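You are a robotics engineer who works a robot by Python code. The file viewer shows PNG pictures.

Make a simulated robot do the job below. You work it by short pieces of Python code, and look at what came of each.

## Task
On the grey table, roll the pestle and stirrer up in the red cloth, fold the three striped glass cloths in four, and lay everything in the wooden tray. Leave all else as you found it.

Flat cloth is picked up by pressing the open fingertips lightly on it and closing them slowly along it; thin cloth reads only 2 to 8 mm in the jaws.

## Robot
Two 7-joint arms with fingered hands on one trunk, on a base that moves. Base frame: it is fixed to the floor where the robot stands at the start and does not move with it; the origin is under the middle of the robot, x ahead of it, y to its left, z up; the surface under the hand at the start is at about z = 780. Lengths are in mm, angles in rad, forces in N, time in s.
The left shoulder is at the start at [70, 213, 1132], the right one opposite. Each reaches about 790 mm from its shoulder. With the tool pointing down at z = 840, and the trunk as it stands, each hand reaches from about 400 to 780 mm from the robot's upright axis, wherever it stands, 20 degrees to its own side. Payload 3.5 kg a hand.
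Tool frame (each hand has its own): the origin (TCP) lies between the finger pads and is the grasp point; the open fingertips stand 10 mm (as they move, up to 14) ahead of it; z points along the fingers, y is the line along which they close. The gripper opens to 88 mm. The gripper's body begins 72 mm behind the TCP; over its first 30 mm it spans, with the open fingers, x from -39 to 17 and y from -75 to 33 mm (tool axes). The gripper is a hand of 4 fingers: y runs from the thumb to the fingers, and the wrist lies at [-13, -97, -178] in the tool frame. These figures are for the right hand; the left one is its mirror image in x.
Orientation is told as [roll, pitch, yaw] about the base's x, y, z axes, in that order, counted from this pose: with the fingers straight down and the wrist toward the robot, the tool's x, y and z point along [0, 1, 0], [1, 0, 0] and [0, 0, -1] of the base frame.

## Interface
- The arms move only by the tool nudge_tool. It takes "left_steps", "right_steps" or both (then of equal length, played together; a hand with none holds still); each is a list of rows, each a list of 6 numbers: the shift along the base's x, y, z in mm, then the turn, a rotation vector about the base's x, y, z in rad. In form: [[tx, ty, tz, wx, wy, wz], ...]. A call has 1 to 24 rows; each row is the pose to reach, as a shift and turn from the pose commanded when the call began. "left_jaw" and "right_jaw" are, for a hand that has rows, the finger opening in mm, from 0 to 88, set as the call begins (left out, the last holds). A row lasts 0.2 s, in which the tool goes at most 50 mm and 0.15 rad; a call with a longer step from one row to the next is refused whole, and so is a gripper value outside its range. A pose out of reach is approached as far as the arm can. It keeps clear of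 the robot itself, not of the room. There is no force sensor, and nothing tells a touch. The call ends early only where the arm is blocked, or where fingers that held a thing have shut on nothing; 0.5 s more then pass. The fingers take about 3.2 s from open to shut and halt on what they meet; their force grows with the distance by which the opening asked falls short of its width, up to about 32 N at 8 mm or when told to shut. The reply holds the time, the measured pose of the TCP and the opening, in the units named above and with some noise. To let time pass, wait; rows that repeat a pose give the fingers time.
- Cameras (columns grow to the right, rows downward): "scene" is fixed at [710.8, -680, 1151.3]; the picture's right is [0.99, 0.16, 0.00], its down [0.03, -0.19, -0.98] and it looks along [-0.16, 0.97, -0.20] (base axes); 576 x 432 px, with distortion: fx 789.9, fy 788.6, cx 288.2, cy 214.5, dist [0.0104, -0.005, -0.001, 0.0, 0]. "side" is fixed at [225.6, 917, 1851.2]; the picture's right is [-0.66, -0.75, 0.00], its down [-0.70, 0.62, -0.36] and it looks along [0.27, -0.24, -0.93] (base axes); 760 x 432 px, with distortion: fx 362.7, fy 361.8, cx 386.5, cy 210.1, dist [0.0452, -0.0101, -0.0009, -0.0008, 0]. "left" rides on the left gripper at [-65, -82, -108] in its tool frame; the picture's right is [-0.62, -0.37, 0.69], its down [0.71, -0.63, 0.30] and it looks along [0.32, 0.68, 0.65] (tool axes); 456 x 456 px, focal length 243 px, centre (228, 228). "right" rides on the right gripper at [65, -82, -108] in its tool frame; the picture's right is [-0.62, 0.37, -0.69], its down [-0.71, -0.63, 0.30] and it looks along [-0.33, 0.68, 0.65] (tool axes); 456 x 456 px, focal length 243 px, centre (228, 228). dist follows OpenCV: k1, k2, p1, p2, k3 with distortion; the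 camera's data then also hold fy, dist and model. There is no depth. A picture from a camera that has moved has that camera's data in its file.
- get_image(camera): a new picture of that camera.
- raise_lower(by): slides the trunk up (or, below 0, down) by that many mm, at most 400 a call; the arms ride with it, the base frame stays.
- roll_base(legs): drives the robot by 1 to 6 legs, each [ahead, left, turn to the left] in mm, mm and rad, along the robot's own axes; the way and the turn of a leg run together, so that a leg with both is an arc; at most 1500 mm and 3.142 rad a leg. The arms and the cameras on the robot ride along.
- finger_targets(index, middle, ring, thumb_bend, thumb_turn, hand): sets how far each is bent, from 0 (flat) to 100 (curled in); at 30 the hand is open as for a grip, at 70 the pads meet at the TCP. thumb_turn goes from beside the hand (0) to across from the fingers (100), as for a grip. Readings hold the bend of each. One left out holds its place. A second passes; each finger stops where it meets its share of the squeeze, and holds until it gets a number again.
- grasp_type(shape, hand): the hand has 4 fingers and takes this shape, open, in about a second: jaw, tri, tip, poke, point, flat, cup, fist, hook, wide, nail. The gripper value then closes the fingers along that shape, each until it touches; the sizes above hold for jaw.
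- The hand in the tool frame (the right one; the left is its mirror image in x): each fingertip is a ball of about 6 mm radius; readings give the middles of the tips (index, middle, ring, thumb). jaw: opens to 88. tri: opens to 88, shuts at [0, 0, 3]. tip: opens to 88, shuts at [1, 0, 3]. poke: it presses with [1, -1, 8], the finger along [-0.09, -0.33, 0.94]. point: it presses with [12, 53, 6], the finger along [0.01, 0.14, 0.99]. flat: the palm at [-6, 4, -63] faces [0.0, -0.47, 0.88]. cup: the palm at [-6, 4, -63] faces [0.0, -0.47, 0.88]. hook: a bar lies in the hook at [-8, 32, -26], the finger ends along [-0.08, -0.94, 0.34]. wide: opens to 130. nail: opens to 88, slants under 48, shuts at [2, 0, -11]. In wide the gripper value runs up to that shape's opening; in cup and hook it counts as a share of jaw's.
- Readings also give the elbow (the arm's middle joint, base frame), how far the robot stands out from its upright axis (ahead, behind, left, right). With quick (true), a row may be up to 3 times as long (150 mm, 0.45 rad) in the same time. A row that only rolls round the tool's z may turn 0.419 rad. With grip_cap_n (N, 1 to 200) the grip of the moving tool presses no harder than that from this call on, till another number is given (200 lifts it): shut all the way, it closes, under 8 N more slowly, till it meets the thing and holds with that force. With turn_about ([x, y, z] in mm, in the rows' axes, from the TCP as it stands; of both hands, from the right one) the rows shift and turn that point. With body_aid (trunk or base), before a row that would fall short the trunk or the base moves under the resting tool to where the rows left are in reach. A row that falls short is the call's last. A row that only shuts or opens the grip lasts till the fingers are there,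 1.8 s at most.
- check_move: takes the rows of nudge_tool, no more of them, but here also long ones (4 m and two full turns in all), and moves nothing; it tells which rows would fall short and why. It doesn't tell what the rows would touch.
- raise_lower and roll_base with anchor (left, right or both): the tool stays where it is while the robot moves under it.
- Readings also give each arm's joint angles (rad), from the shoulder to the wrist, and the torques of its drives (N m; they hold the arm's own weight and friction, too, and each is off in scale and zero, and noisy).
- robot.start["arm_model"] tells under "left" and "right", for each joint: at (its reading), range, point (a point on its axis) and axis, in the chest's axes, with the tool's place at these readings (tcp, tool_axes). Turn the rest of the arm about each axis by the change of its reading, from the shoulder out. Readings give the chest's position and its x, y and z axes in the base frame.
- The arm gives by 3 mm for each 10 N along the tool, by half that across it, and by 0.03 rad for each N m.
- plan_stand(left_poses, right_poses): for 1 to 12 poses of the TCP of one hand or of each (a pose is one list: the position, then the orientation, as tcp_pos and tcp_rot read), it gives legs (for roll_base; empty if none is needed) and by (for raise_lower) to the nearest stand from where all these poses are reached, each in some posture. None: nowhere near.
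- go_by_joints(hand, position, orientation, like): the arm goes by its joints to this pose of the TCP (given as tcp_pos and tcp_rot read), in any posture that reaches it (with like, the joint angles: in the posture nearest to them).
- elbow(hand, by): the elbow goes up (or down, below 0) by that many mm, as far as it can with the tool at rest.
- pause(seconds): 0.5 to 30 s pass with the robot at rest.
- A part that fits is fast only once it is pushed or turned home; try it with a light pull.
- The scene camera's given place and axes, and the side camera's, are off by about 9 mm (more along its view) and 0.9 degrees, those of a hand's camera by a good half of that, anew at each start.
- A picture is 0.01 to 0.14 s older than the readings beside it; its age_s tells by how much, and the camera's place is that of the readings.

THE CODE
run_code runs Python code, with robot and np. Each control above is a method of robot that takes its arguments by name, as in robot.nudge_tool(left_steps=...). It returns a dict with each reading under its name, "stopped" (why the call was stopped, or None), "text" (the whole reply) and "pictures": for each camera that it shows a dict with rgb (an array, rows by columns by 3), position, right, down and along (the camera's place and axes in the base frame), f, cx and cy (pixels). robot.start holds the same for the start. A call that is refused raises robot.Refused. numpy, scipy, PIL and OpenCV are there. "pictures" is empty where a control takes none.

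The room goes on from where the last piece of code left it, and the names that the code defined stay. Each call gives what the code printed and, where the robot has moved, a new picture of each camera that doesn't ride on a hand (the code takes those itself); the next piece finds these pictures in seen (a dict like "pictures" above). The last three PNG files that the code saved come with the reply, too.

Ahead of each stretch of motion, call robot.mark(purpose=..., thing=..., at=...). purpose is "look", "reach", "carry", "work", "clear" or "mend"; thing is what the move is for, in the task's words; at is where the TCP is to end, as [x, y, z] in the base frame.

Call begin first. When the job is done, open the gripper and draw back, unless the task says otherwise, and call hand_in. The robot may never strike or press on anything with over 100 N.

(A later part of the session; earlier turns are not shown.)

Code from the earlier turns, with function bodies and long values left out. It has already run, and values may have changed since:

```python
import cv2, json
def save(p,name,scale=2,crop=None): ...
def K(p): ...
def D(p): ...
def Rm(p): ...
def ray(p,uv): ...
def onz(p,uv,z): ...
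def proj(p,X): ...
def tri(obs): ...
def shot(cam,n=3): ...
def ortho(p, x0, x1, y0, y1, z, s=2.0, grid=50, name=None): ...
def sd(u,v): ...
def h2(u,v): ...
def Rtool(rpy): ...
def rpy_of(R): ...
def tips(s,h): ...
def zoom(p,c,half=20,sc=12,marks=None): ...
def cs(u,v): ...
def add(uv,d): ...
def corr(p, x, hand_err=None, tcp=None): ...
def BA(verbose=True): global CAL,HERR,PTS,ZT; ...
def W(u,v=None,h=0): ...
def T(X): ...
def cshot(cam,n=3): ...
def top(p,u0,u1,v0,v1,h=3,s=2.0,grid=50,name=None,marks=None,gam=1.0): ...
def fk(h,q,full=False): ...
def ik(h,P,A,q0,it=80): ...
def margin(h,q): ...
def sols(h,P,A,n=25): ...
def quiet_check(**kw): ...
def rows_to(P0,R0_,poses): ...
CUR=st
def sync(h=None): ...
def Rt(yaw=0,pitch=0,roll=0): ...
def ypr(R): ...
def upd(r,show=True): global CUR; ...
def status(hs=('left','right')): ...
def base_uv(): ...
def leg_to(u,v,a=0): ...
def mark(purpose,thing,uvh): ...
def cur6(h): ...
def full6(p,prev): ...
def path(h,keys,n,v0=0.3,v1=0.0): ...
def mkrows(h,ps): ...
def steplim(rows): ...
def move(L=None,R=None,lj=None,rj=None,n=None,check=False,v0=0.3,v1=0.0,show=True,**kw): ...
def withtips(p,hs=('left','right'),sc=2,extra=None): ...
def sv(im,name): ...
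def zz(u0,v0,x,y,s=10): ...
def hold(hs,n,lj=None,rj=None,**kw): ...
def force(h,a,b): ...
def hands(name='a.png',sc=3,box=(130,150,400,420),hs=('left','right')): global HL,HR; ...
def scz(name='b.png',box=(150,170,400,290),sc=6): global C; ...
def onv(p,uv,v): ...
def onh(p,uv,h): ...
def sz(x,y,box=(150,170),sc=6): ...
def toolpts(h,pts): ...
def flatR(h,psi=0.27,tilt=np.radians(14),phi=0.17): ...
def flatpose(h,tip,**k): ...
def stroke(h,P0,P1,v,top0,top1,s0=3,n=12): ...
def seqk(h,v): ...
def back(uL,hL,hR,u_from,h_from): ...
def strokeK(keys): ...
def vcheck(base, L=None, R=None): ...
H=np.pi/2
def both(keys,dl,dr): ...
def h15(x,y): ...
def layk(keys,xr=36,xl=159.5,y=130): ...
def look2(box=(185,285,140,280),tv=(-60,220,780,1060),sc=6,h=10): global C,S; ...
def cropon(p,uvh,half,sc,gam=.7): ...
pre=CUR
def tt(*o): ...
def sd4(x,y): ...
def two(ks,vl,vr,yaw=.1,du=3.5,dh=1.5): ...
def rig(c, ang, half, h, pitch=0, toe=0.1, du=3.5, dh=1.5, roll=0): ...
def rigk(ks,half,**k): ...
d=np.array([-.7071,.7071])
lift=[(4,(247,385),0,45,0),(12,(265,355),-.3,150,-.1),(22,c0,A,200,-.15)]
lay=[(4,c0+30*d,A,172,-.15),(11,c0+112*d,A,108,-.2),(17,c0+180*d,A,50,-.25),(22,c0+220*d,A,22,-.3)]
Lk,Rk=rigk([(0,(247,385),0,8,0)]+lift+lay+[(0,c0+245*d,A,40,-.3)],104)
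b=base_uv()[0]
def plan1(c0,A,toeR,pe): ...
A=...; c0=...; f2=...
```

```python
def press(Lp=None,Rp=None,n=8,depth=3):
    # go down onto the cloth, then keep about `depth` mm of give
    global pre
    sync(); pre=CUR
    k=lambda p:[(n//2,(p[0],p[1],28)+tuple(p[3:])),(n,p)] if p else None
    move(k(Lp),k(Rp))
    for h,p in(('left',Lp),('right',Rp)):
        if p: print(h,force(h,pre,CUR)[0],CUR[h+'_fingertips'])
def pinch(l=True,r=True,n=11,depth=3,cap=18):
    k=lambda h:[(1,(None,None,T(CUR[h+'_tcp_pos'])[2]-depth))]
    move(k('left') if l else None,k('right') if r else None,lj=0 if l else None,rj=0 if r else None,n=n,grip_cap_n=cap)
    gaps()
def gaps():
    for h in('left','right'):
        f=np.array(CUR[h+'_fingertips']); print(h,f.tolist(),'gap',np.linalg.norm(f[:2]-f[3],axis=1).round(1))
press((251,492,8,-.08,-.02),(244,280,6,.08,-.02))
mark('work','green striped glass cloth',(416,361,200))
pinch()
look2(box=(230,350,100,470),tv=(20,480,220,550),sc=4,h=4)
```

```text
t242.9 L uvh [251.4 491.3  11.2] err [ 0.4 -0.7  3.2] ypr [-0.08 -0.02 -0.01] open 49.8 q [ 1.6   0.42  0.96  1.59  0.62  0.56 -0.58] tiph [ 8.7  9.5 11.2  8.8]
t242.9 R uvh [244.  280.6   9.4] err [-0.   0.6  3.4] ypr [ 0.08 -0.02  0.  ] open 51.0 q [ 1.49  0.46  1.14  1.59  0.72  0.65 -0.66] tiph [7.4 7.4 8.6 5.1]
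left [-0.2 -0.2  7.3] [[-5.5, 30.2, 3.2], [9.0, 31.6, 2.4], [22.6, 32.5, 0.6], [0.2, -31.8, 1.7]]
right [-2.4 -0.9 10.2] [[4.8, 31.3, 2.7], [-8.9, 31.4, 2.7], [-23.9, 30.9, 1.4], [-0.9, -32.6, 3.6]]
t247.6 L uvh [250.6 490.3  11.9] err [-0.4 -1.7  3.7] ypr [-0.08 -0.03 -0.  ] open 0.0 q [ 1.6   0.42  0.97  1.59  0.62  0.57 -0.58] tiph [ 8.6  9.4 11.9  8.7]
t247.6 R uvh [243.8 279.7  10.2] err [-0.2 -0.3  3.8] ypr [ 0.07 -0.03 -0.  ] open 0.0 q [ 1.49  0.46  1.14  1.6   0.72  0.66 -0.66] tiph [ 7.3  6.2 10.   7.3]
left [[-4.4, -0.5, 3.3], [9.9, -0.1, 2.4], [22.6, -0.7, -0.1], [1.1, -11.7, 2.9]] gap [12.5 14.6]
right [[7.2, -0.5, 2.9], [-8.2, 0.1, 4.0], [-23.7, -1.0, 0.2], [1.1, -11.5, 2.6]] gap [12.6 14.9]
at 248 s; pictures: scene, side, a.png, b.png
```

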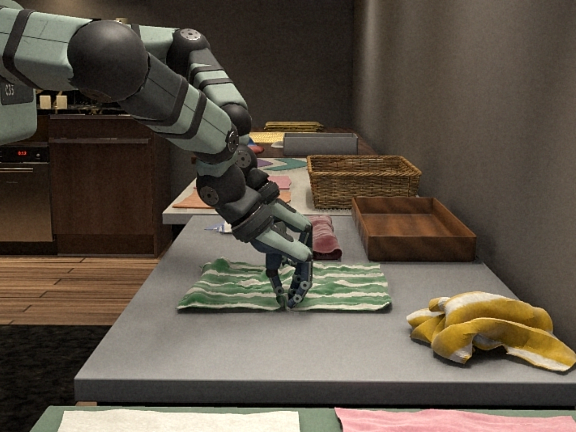

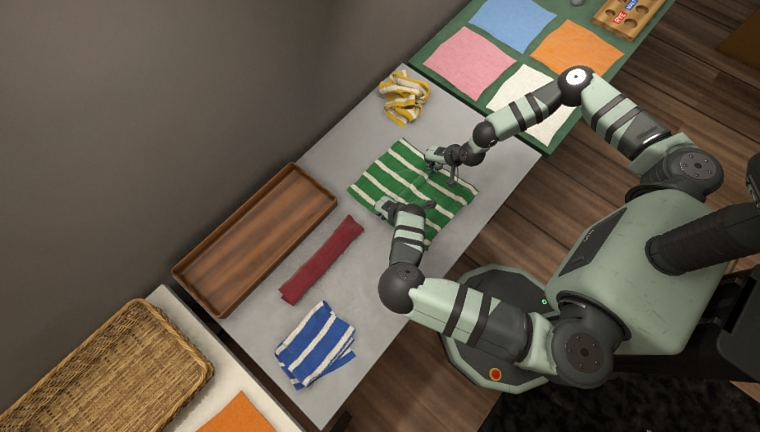

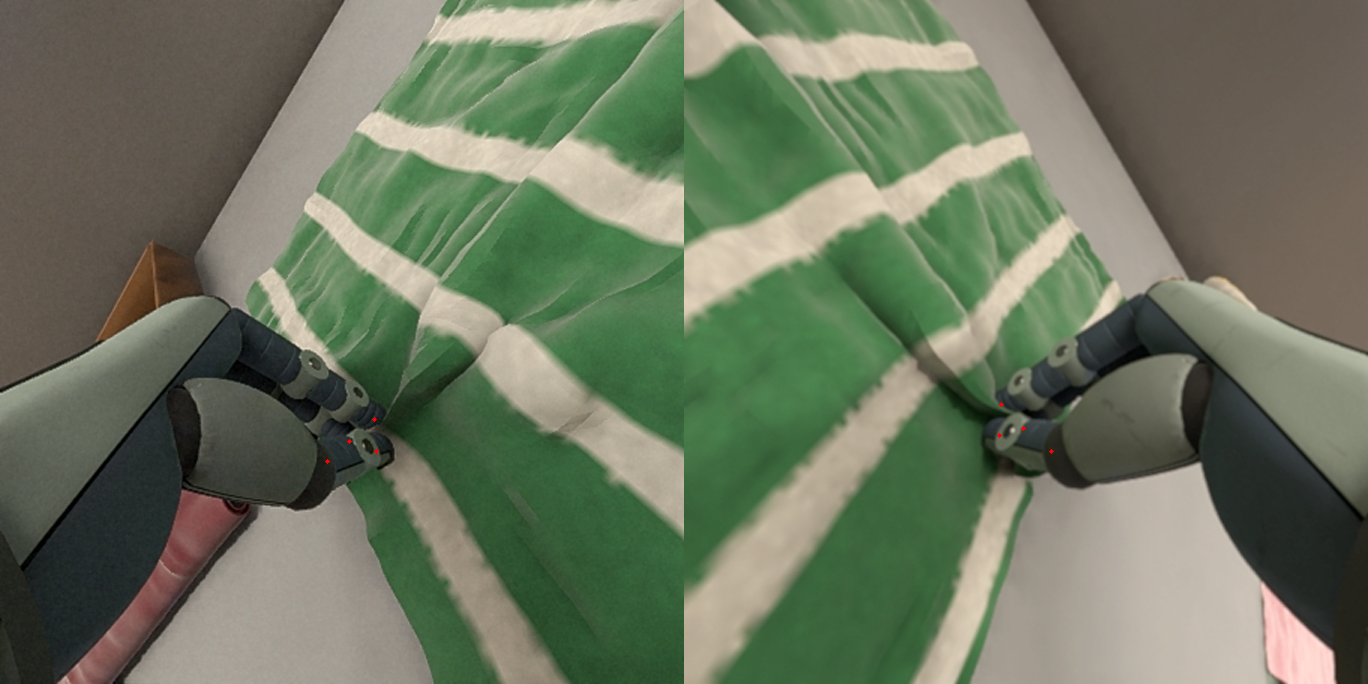

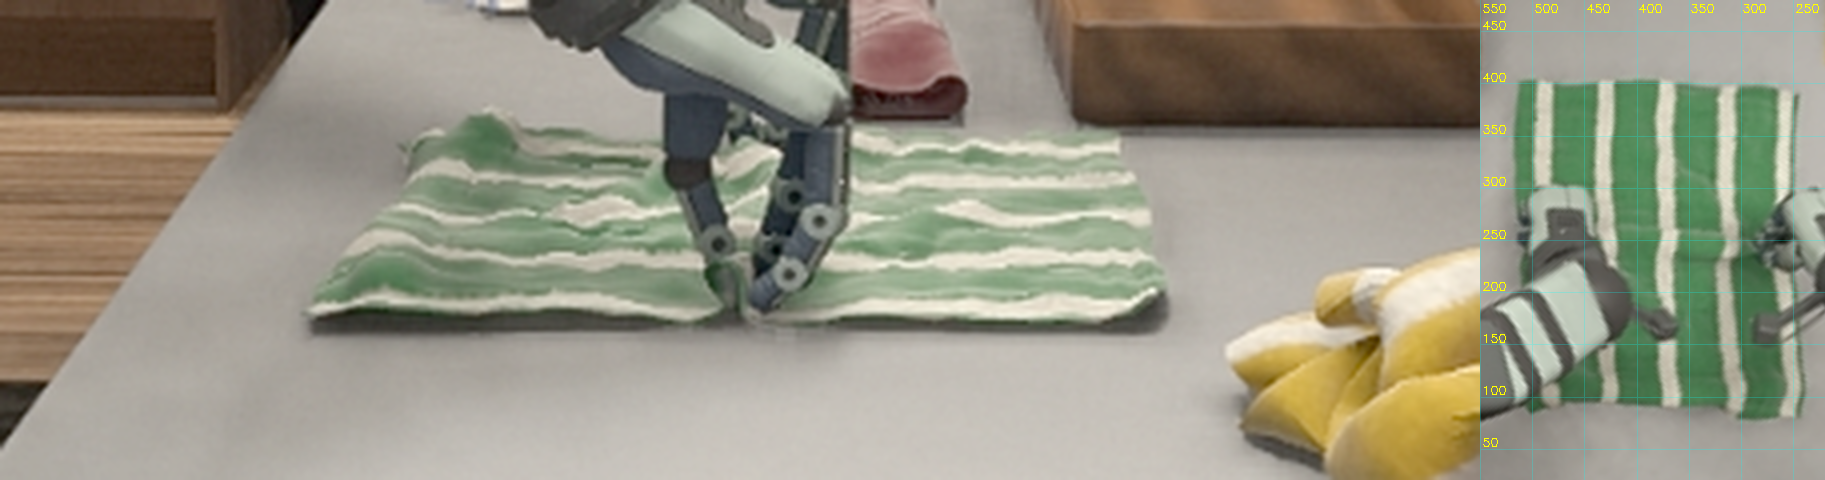

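```python
import inspect
status()
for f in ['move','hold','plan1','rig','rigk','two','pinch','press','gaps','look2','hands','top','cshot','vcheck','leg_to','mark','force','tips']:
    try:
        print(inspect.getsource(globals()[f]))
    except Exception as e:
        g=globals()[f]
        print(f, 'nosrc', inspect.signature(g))
P,cc=plan1((355,275),-.62,.25,-.15)
for p in P:
    for k in p: print([ (t,tuple(np.round(x,2) for x in q)) for t,q in k])
print(cc)
```

```text
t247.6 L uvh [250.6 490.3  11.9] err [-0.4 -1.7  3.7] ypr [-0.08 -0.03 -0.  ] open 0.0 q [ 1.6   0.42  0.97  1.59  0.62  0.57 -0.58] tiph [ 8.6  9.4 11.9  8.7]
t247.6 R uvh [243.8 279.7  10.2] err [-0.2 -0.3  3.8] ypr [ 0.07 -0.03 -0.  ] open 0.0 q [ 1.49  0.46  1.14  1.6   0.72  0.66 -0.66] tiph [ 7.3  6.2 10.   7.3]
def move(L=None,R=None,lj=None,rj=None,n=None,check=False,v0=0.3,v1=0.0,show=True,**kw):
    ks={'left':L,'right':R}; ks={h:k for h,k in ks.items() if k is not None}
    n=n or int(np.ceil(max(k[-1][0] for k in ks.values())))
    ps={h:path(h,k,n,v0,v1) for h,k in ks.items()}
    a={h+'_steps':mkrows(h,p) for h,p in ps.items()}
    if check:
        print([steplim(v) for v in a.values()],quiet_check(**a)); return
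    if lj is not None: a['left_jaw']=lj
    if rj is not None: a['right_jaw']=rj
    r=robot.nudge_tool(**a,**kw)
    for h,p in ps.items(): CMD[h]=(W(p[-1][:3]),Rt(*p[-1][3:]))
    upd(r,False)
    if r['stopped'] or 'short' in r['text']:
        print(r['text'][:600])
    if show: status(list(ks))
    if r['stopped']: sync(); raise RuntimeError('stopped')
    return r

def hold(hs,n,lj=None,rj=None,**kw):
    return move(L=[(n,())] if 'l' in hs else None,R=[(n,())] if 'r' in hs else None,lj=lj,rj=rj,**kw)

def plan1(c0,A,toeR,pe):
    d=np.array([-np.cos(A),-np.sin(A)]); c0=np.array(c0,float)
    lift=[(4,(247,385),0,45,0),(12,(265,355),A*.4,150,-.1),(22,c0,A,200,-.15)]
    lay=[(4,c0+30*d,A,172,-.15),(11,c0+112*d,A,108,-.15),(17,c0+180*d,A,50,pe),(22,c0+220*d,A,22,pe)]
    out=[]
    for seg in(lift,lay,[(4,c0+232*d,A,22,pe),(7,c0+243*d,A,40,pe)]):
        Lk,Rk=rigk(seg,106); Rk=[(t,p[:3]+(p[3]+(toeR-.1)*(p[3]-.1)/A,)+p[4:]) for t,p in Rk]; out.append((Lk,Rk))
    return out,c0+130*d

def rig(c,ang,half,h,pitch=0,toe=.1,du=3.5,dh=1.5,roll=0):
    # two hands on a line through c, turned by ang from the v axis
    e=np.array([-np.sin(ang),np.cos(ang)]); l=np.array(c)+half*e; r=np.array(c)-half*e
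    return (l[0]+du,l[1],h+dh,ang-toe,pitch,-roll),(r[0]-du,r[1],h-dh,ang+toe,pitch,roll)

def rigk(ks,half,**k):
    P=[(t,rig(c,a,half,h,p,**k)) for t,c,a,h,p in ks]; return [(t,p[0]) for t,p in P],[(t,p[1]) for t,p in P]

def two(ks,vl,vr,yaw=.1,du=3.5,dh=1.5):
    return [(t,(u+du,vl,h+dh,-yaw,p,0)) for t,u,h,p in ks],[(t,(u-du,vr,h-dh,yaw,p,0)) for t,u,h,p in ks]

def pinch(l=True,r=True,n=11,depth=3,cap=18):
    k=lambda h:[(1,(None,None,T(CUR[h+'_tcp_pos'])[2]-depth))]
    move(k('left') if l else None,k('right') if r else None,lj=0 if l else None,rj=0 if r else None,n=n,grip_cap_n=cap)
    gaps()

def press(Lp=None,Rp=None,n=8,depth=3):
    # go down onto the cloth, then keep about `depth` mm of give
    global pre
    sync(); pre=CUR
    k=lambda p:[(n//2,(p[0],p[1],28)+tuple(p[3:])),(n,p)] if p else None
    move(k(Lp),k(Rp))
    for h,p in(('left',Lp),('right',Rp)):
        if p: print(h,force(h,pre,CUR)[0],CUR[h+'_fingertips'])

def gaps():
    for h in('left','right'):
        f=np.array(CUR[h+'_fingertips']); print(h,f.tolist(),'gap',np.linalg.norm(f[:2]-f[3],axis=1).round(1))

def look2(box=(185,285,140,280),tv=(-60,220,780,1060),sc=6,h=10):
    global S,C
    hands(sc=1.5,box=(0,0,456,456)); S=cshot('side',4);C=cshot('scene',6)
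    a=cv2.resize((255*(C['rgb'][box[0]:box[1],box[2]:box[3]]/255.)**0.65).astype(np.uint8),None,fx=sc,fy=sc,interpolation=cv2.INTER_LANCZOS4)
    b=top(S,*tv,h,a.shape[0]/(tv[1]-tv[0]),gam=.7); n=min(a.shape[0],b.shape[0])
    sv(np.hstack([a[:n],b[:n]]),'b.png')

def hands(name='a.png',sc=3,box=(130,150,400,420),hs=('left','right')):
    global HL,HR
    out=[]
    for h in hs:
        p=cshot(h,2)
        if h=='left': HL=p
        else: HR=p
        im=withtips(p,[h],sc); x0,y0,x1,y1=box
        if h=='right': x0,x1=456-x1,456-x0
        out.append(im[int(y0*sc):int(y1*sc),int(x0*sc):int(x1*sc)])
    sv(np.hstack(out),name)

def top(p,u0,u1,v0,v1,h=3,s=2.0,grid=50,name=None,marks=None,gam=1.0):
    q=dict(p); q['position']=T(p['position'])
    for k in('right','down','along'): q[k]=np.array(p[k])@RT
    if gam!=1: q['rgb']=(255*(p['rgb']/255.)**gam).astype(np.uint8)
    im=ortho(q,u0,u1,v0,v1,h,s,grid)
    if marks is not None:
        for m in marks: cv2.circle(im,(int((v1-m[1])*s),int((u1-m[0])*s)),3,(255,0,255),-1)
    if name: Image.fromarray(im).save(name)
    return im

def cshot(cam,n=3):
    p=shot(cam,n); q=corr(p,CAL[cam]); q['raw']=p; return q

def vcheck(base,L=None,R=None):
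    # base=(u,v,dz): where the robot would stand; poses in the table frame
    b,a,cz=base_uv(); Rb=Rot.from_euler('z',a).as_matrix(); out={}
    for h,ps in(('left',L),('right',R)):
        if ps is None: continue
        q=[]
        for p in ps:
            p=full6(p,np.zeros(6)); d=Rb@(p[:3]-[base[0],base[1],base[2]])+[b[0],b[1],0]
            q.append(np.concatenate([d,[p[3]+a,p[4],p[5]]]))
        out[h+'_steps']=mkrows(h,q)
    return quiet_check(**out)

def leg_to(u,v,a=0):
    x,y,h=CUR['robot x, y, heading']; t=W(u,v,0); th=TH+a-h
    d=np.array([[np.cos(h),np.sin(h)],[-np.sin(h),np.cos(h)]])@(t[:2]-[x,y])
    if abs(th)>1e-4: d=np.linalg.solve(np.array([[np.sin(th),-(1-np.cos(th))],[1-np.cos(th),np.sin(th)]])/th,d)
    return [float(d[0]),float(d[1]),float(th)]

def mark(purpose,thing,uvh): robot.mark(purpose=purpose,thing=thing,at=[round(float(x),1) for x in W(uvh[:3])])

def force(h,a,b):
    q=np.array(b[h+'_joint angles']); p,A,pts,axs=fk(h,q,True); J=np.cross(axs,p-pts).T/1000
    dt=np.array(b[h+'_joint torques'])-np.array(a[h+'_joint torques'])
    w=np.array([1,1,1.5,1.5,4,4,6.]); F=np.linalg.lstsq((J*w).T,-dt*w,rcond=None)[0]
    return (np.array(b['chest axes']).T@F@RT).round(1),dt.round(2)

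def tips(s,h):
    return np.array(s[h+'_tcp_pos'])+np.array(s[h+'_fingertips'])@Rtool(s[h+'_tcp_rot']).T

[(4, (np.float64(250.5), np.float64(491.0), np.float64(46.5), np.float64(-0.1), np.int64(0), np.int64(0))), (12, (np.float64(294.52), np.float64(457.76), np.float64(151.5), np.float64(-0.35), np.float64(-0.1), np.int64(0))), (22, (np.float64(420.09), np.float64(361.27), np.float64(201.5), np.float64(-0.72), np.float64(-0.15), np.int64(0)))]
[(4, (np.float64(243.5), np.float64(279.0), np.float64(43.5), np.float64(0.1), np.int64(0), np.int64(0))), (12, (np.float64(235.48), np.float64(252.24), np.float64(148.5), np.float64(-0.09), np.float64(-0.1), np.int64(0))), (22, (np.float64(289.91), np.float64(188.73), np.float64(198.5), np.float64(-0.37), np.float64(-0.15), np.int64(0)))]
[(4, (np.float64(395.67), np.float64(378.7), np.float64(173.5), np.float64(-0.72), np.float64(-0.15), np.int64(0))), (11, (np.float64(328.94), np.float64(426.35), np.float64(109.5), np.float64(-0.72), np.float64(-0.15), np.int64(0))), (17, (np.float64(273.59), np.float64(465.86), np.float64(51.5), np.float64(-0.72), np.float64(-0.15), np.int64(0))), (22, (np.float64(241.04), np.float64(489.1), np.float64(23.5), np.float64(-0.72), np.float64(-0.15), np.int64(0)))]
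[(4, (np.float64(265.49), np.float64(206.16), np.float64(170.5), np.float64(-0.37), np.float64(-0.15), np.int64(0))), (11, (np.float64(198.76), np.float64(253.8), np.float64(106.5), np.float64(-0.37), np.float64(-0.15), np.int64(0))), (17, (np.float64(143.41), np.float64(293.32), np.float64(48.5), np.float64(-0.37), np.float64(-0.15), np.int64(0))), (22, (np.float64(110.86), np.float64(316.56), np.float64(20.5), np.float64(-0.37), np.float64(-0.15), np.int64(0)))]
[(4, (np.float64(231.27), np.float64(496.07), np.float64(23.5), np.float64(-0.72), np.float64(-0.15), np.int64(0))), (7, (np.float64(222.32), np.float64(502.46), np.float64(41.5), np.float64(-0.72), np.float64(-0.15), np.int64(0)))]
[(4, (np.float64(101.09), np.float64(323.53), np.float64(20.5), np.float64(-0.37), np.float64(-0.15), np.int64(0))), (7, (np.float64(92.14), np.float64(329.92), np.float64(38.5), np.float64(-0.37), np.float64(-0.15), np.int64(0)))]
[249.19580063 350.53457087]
at 248 s; pictures: none, as the robot has not moved
```

```python
move(*P[0]); gaps()
S=cshot('side',4);C=cshot('scene',4)
hands(sc=1.5,box=(0,0,456,456))
sv(cv2.resize((255*(C['rgb']/255.)**0.7).astype(np.uint8),None,fx=2,fy=2,interpolation=cv2.INTER_CUBIC),'b.png')
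top(S,-60,640,-40,1060,3,1.2,name='c.png',gam=.7)
```

```text
t252.8 L uvh [420.8 359.3 201.7] err [ 0.7 -2.   0.2] ypr [-0.72 -0.16  0.  ] open 0.0 q [ 1.68 -0.18  0.57  0.3   0.1  -0.69 -0.78] tiph [198.4 199.3 201.7 199.1]
t252.8 R uvh [289.5 187.6 198.7] err [-0.4 -1.1  0.2] ypr [-0.37 -0.15  0.  ] open 0.0 q [ 1.98  0.49  1.12  1.68  1.25  0.47 -0.04] tiph [195.8 194.1 198.4 194. ]
left [[-4.4, -0.5, 3.3], [9.9, -0.1, 2.4], [22.6, -0.7, -0.1], [1.8, -10.7, 1.0]] gap [12.2 13.4]
right [[7.2, -0.5, 2.9], [-7.5, 1.3, 4.9], [-23.7, -1.0, 0.2], [0.7, -10.8, 3.1]] gap [12.2 14.7]
at 255 s; pictures: scene, side, a.png, b.png, c.png
```

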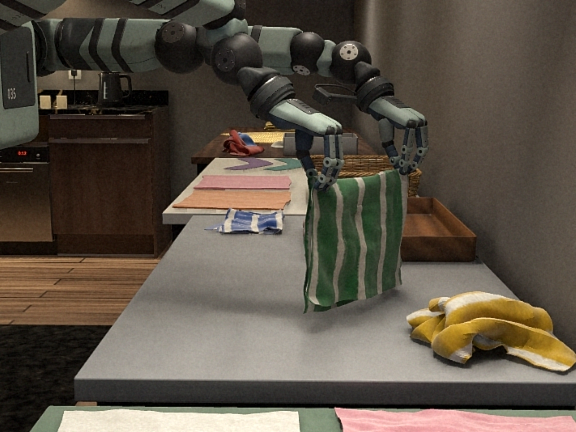

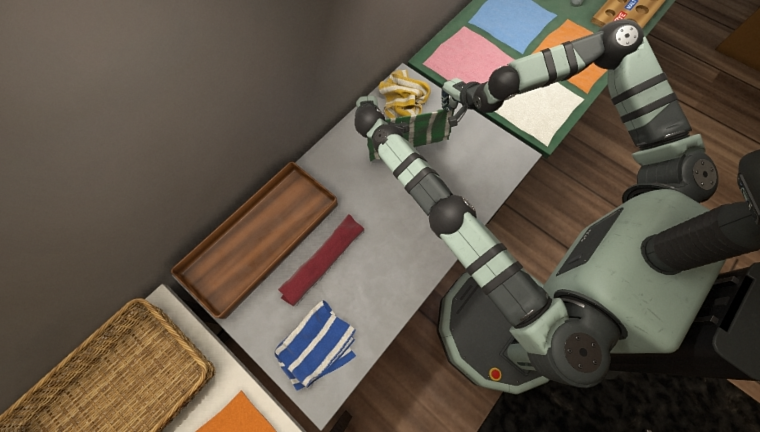

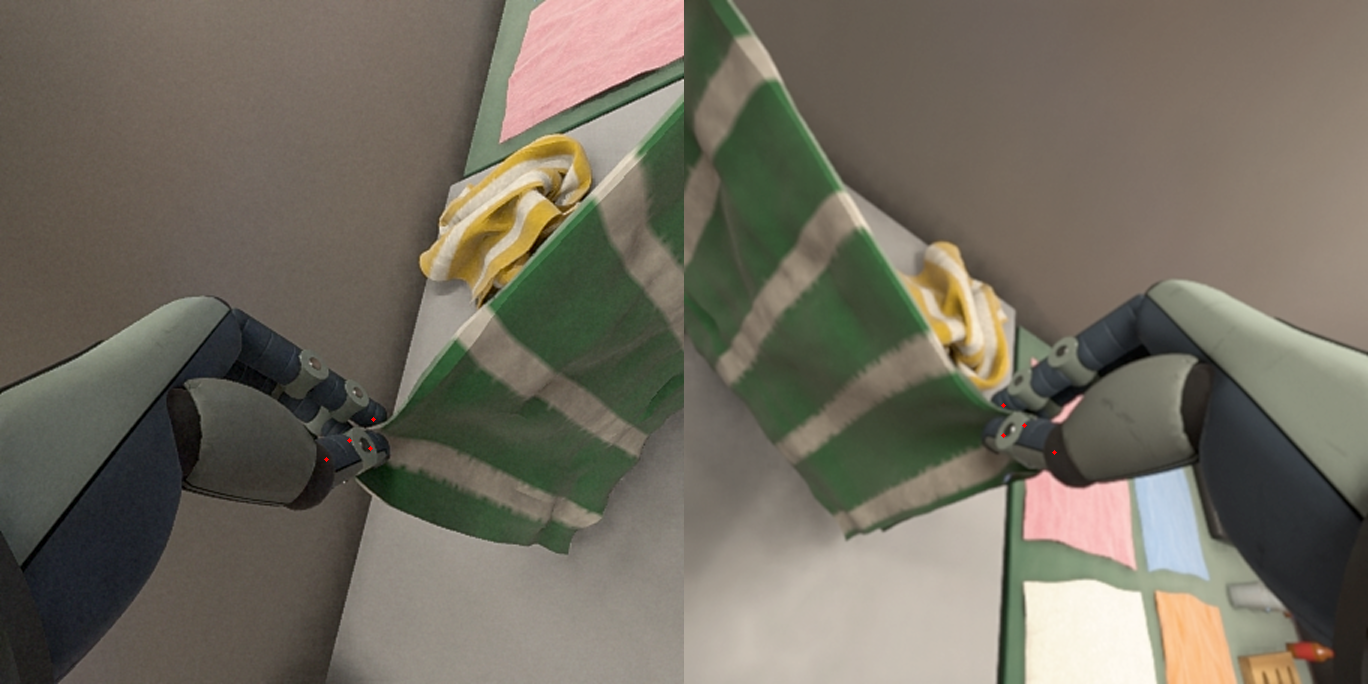

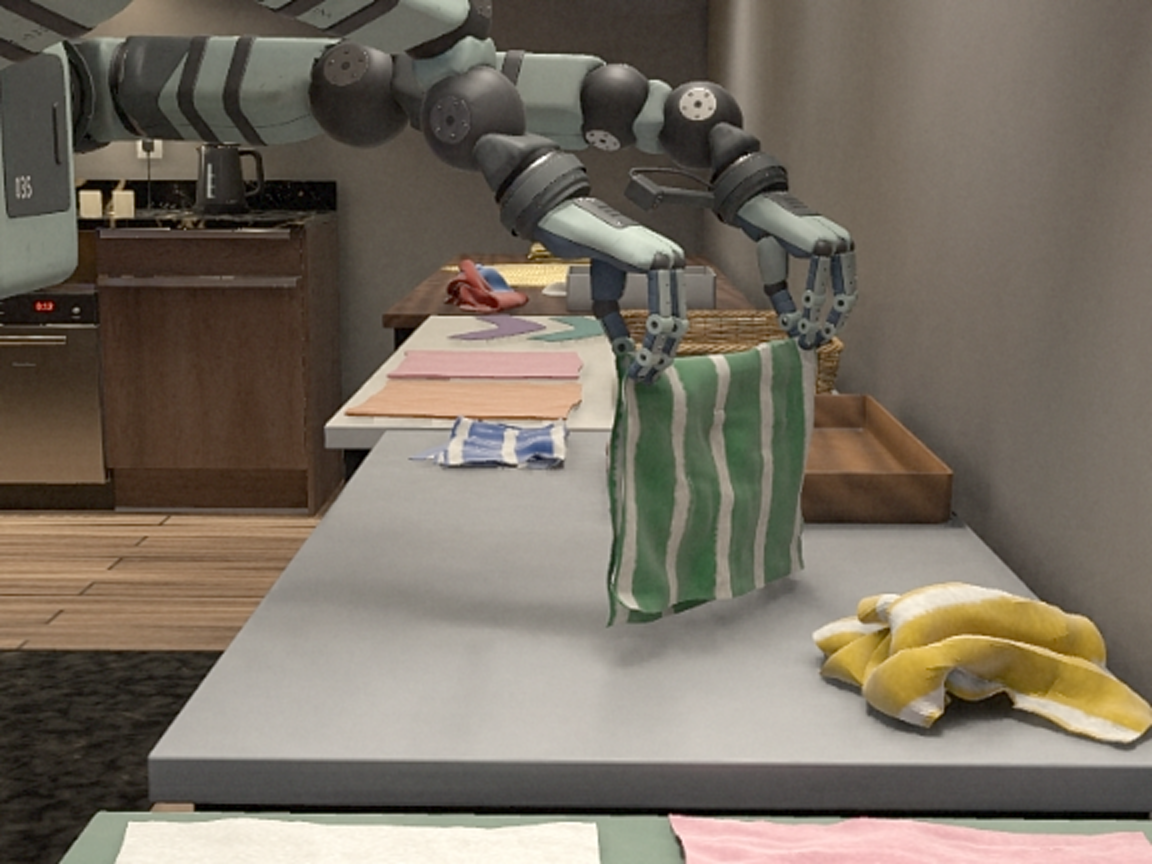

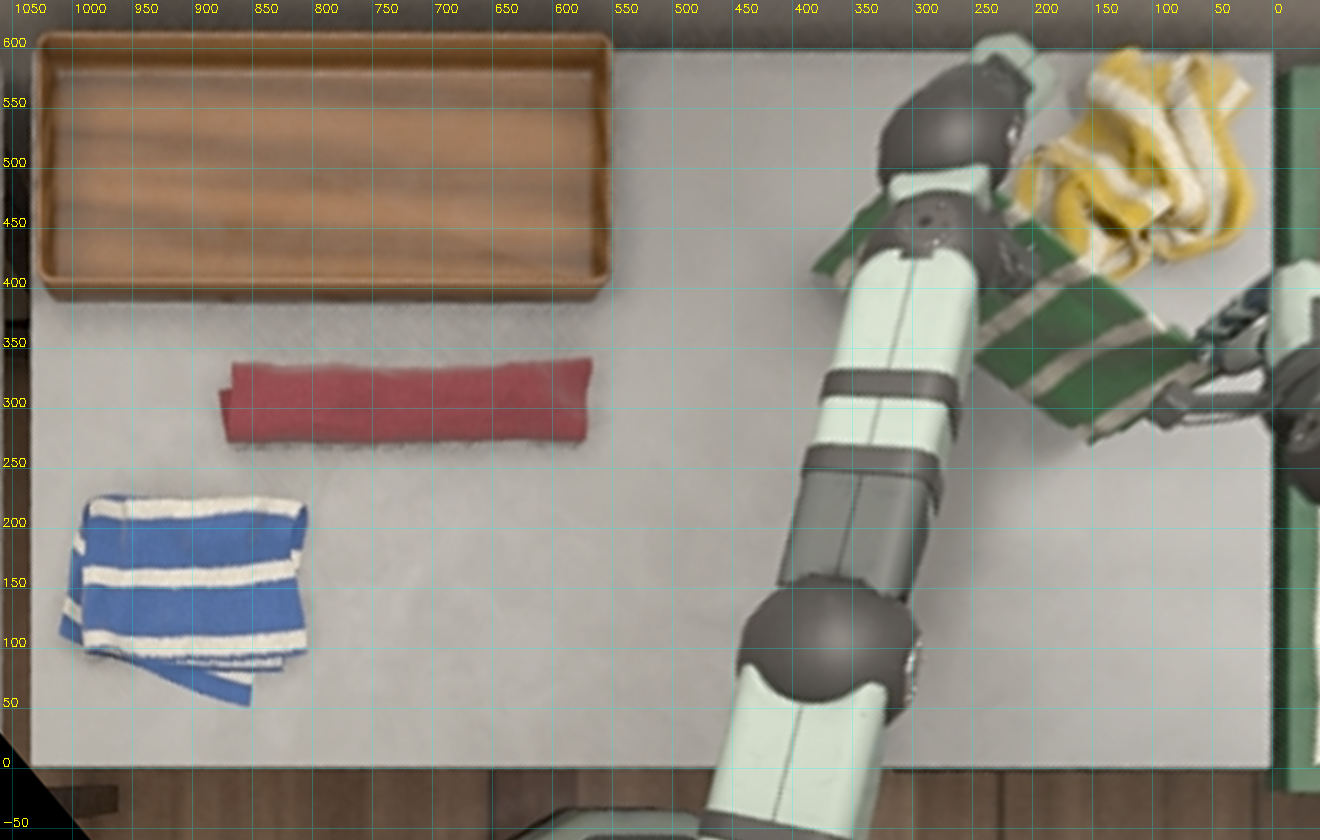

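```python
move(*P[1]); gaps()
S=cshot('side',4);C=cshot('scene',4)
hands(sc=1.5,box=(0,0,456,456))
sv(cv2.resize((255*(C['rgb'][180:400,60:480]/255.)**0.7).astype(np.uint8),None,fx=3,fy=3,interpolation=cv2.INTER_CUBIC),'b.png')
top(S,-20,560,40,700,3,1.8,name='c.png',gam=.7)
```

```text
t260.0 L uvh [241.1 490.   22.9] err [ 0.   0.9 -0.6] ypr [-0.72 -0.15  0.  ] open 0.0 q [ 1.83  0.4   0.41  1.65 -0.2   0.22 -1.12] tiph [19.5 20.6 23.  20.3]
t260.0 R uvh [111.  316.5  20.7] err [ 0.2 -0.1  0.2] ypr [-0.37 -0.15  0.  ] open 0.0 q [ 1.79 -0.33  0.69  1.97  1.34  0.54  1.18] tiph [17.8 16.  20.3 16. ]
left [[-4.4, -0.5, 3.3], [9.9, -0.1, 2.4], [22.6, -0.7, -0.1], [1.8, -10.7, 1.0]] gap [12.2 13.4]
right [[7.2, -0.5, 2.9], [-7.5, 1.3, 4.9], [-23.7, -1.0, 0.2], [0.7, -10.8, 3.1]] gap [12.2 14.7]
at 260 s; pictures: scene, side, a.png, b.png, c.png
```

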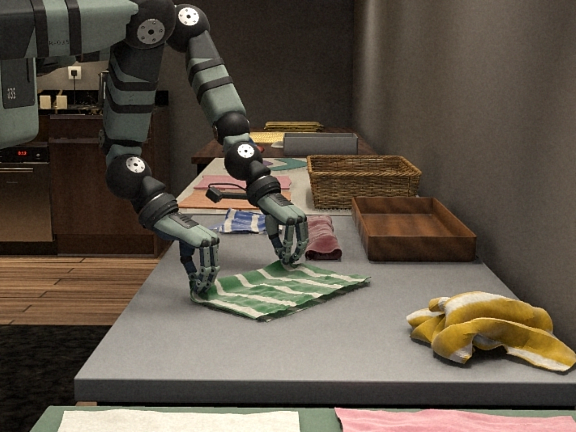

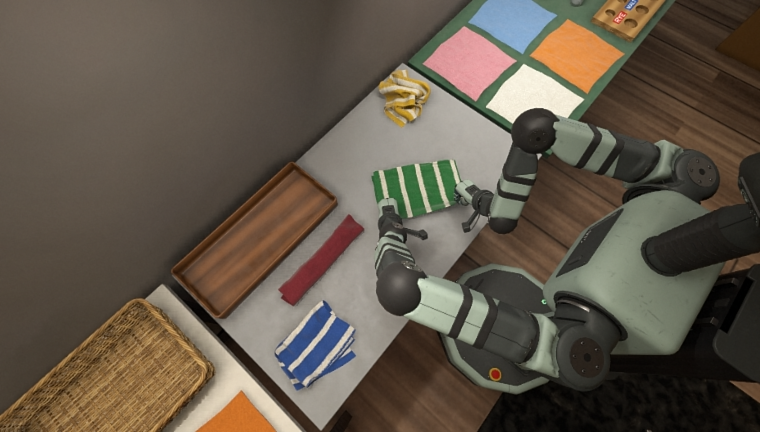

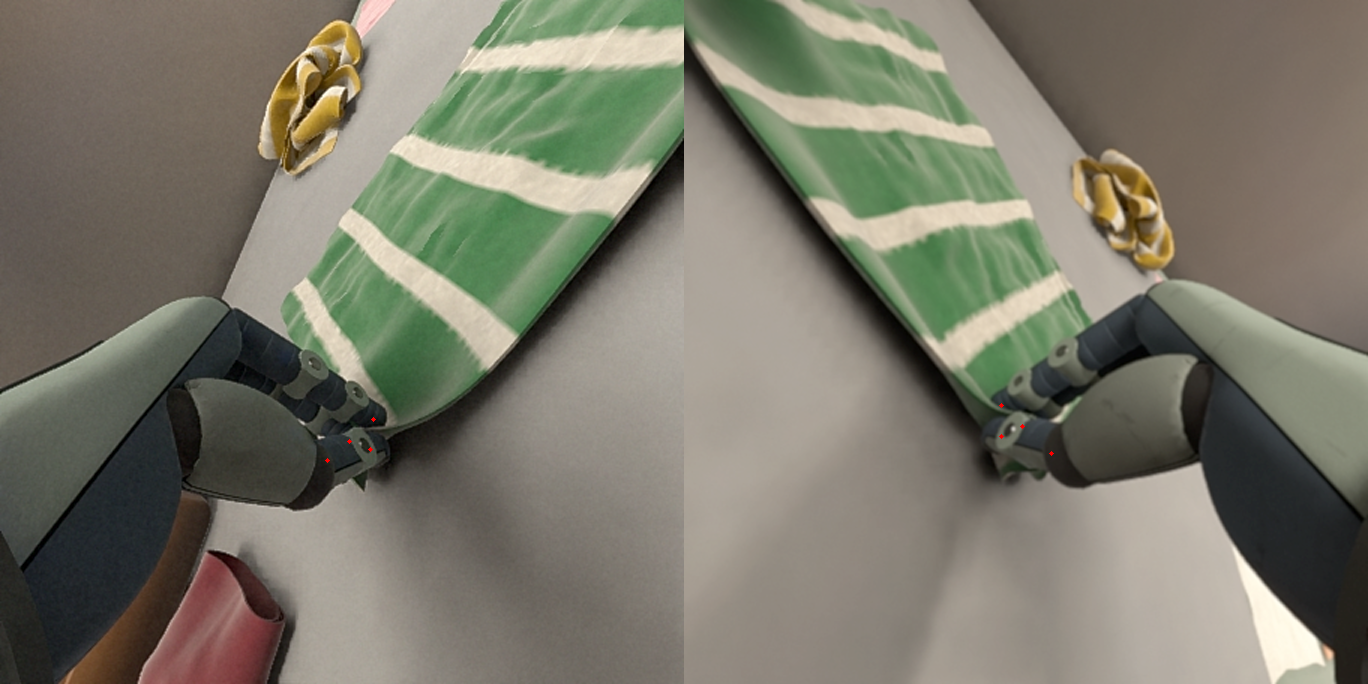

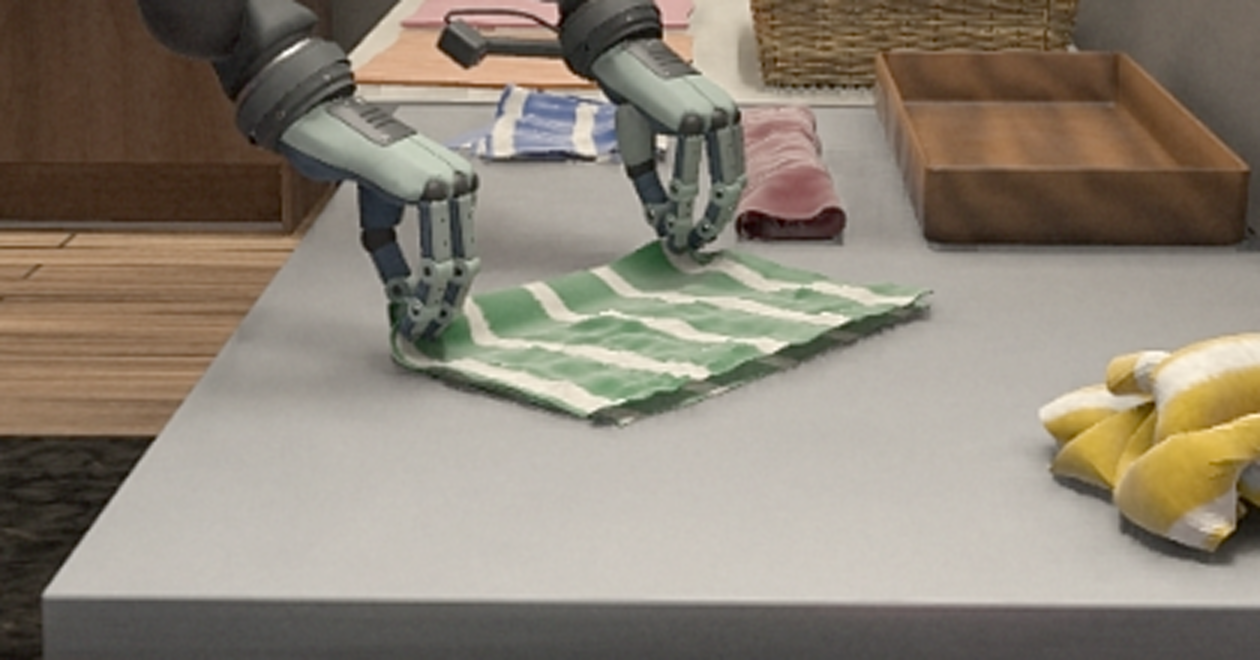

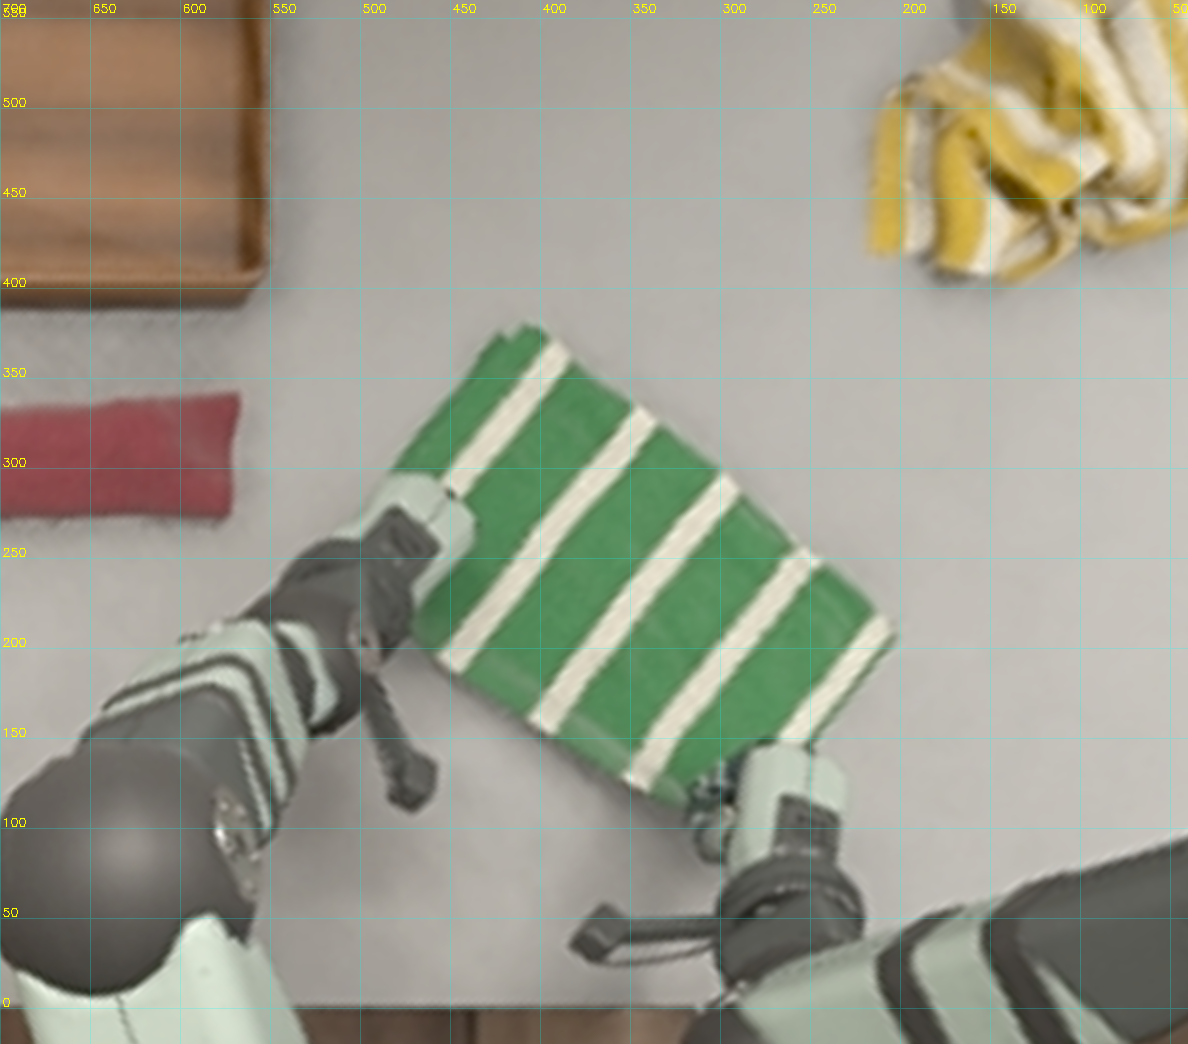

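```python
c2=np.array([238,360.]); B=0.95
Lh,Rh=rig(c2,B,61,75,-.02,toe=.3); print(Lh,Rh)
Ll,Rl=rig(c2,B,61,8,-.02,toe=.3)
print(vcheck((-313,378.5,0),[Lh,Ll],[Rh,Rl]))
mark('clear','green striped glass cloth',P[2][1][-1][1])
move(*P[2],lj=26,rj=26)
S=cshot('side',4);C=cshot('scene',4)
sv(cv2.resize((255*(C['rgb'][180:400,60:480]/255.)**0.7).astype(np.uint8),None,fx=3,fy=3,interpolation=cv2.INTER_CUBIC),'b.png')
top(S,-20,560,40,700,3,1.8,name='c.png',gam=.7); hands(sc=1.5,box=(0,0,456,456))
```

```text
(np.float64(191.88165420784821), np.float64(395.4826684572969), 76.5, 0.6499999999999999, -0.02, 0) (np.float64(284.1183457921518), np.float64(324.5173315427031), 73.5, 1.25, -0.02, 0)
every row is in reach
t262.0 L uvh [222.4 502.8  40.6] err [ 0.1  0.3 -0.9] ypr [-0.72 -0.15  0.  ] open 26.0 q [ 1.91  0.46  0.38  1.77 -0.2   0.24 -1.14] tiph [40.6 40.8 44.3 36.2]
t262.0 R uvh [ 92.1 329.8  37.8] err [-0.1 -0.2 -0.7] ypr [-0.37 -0.15  0.  ] open 26.9 q [ 1.85 -0.39  0.75  2.04  1.39  0.46  1.28] tiph [37.6 38.2 40.7 32.9]
at 262 s; pictures: scene, side, b.png, c.png, a.png
```

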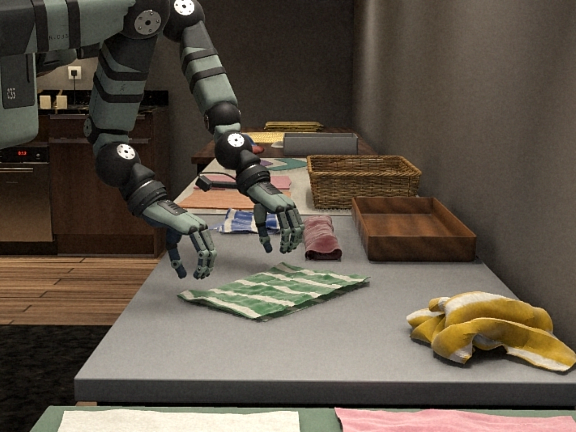

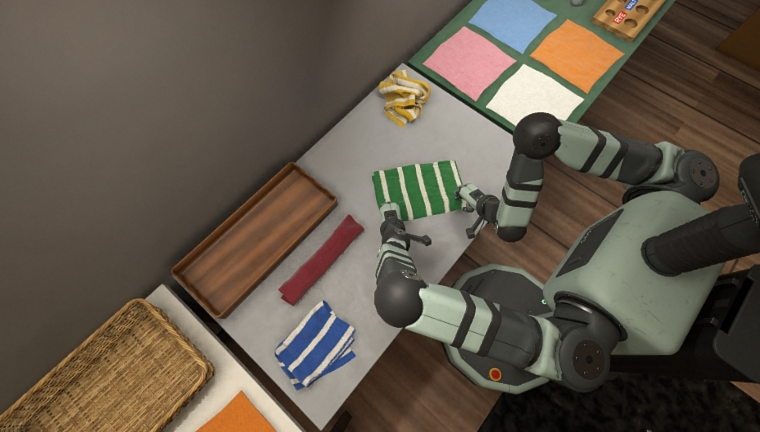

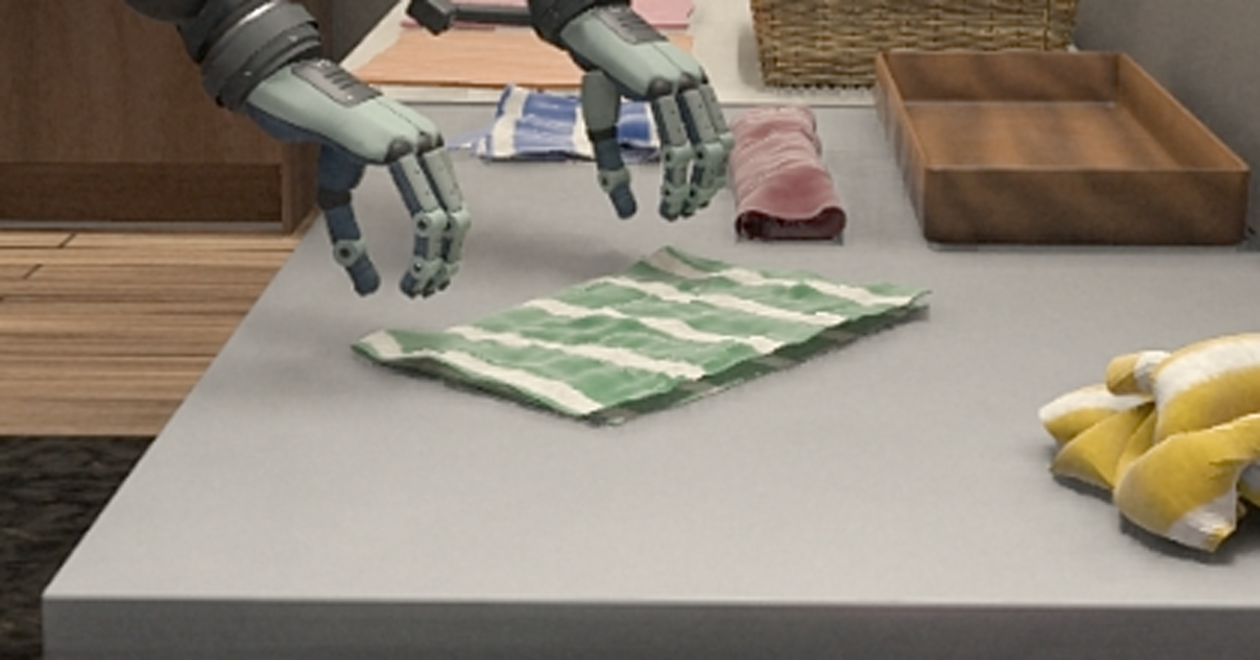

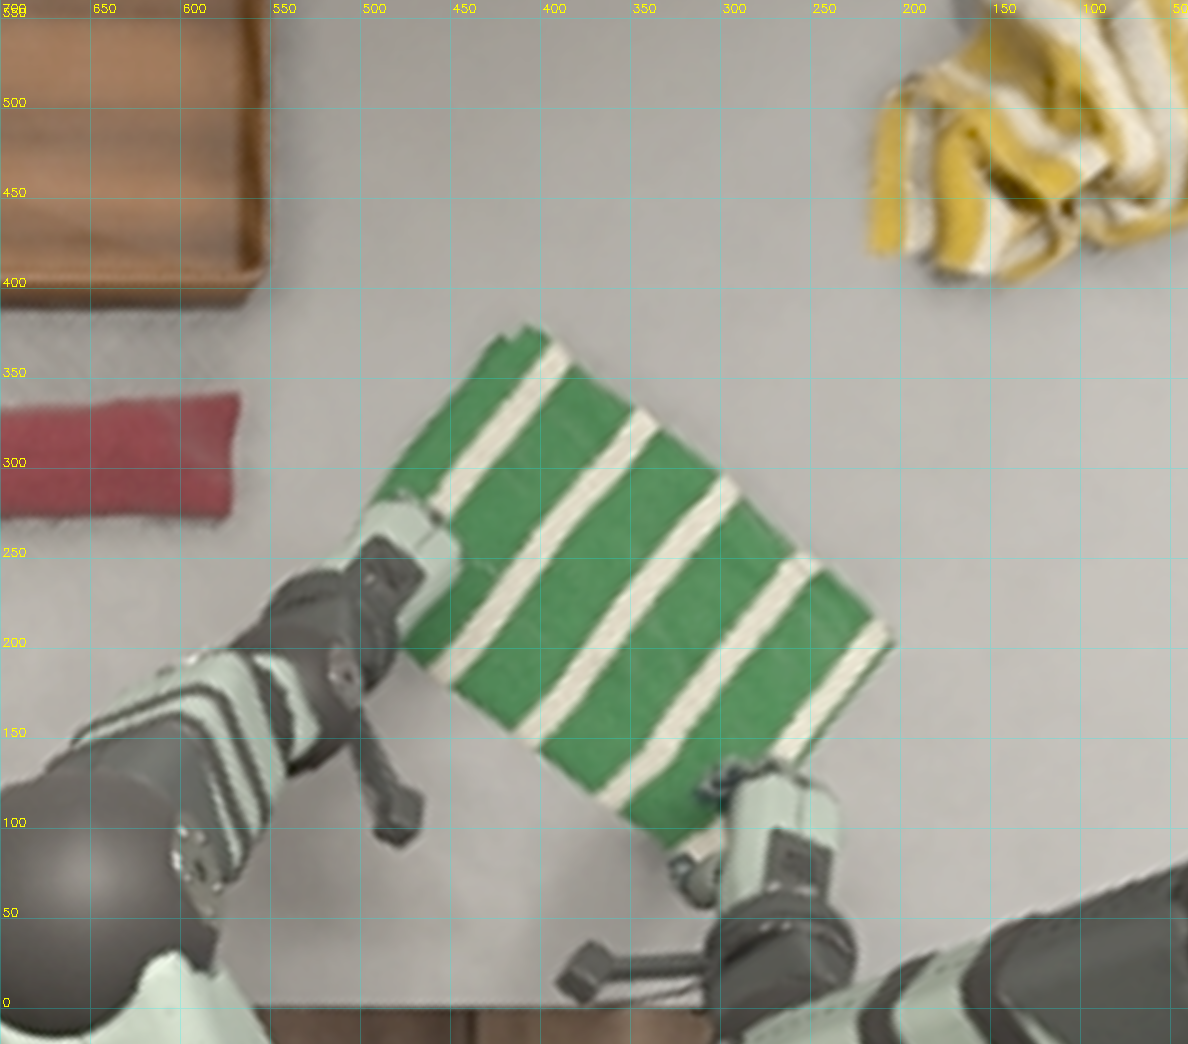

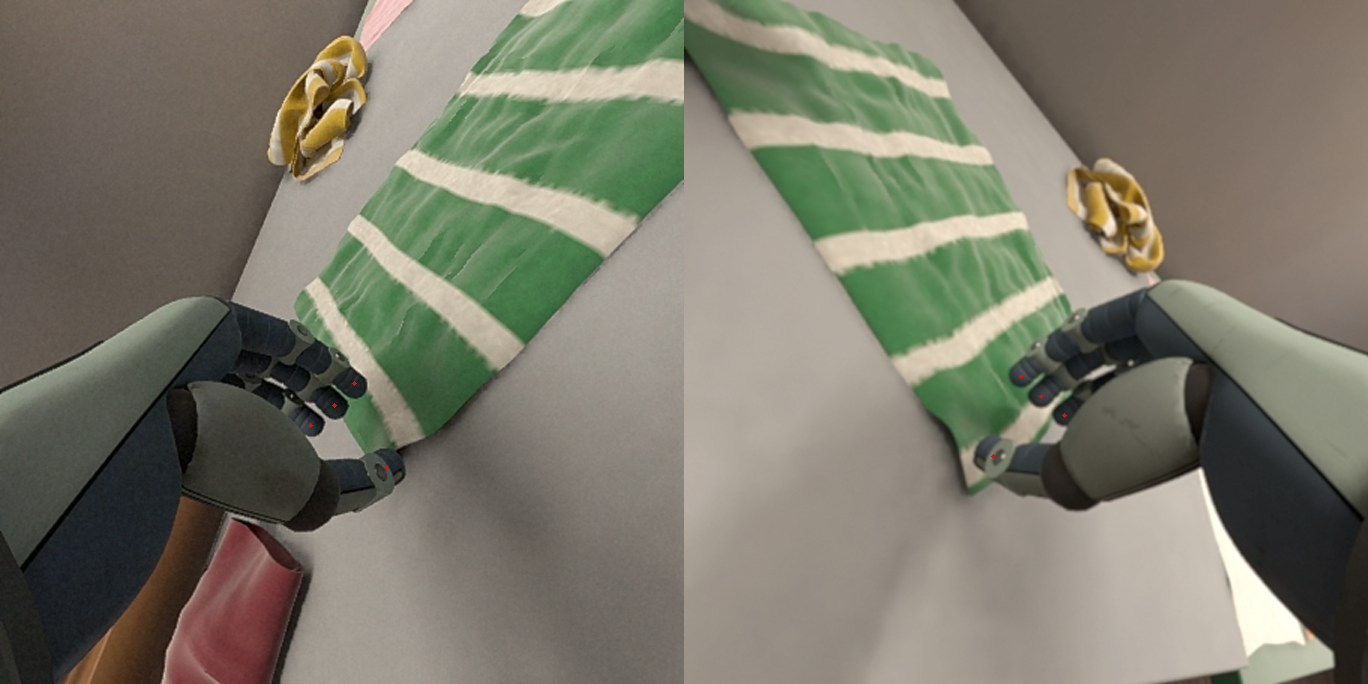

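```python
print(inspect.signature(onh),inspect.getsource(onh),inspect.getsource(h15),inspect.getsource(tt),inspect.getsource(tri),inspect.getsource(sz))
a=top(HL,40,420,160,560,6,2.2,gam=.8); b=top(HR,40,420,160,560,6,2.2,gam=.8); c=top(C,40,420,160,560,6,2.2,gam=.7); d=top(S,40,420,160,560,6,2.2,gam=.7)
sv(np.hstack([a,b]),'a.png'); sv(np.hstack([c,d]),'b.png')
```

```text
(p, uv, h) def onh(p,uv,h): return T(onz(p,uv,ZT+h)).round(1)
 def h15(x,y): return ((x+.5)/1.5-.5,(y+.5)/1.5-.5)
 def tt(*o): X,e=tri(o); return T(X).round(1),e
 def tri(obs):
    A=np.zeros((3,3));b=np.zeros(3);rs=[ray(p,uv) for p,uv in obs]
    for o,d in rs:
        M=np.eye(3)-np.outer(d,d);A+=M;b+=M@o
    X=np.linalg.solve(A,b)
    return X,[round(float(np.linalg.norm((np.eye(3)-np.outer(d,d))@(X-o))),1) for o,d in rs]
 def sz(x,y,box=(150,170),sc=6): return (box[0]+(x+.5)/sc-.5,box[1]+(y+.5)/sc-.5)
at 262 s; pictures: a.png, b.png
```

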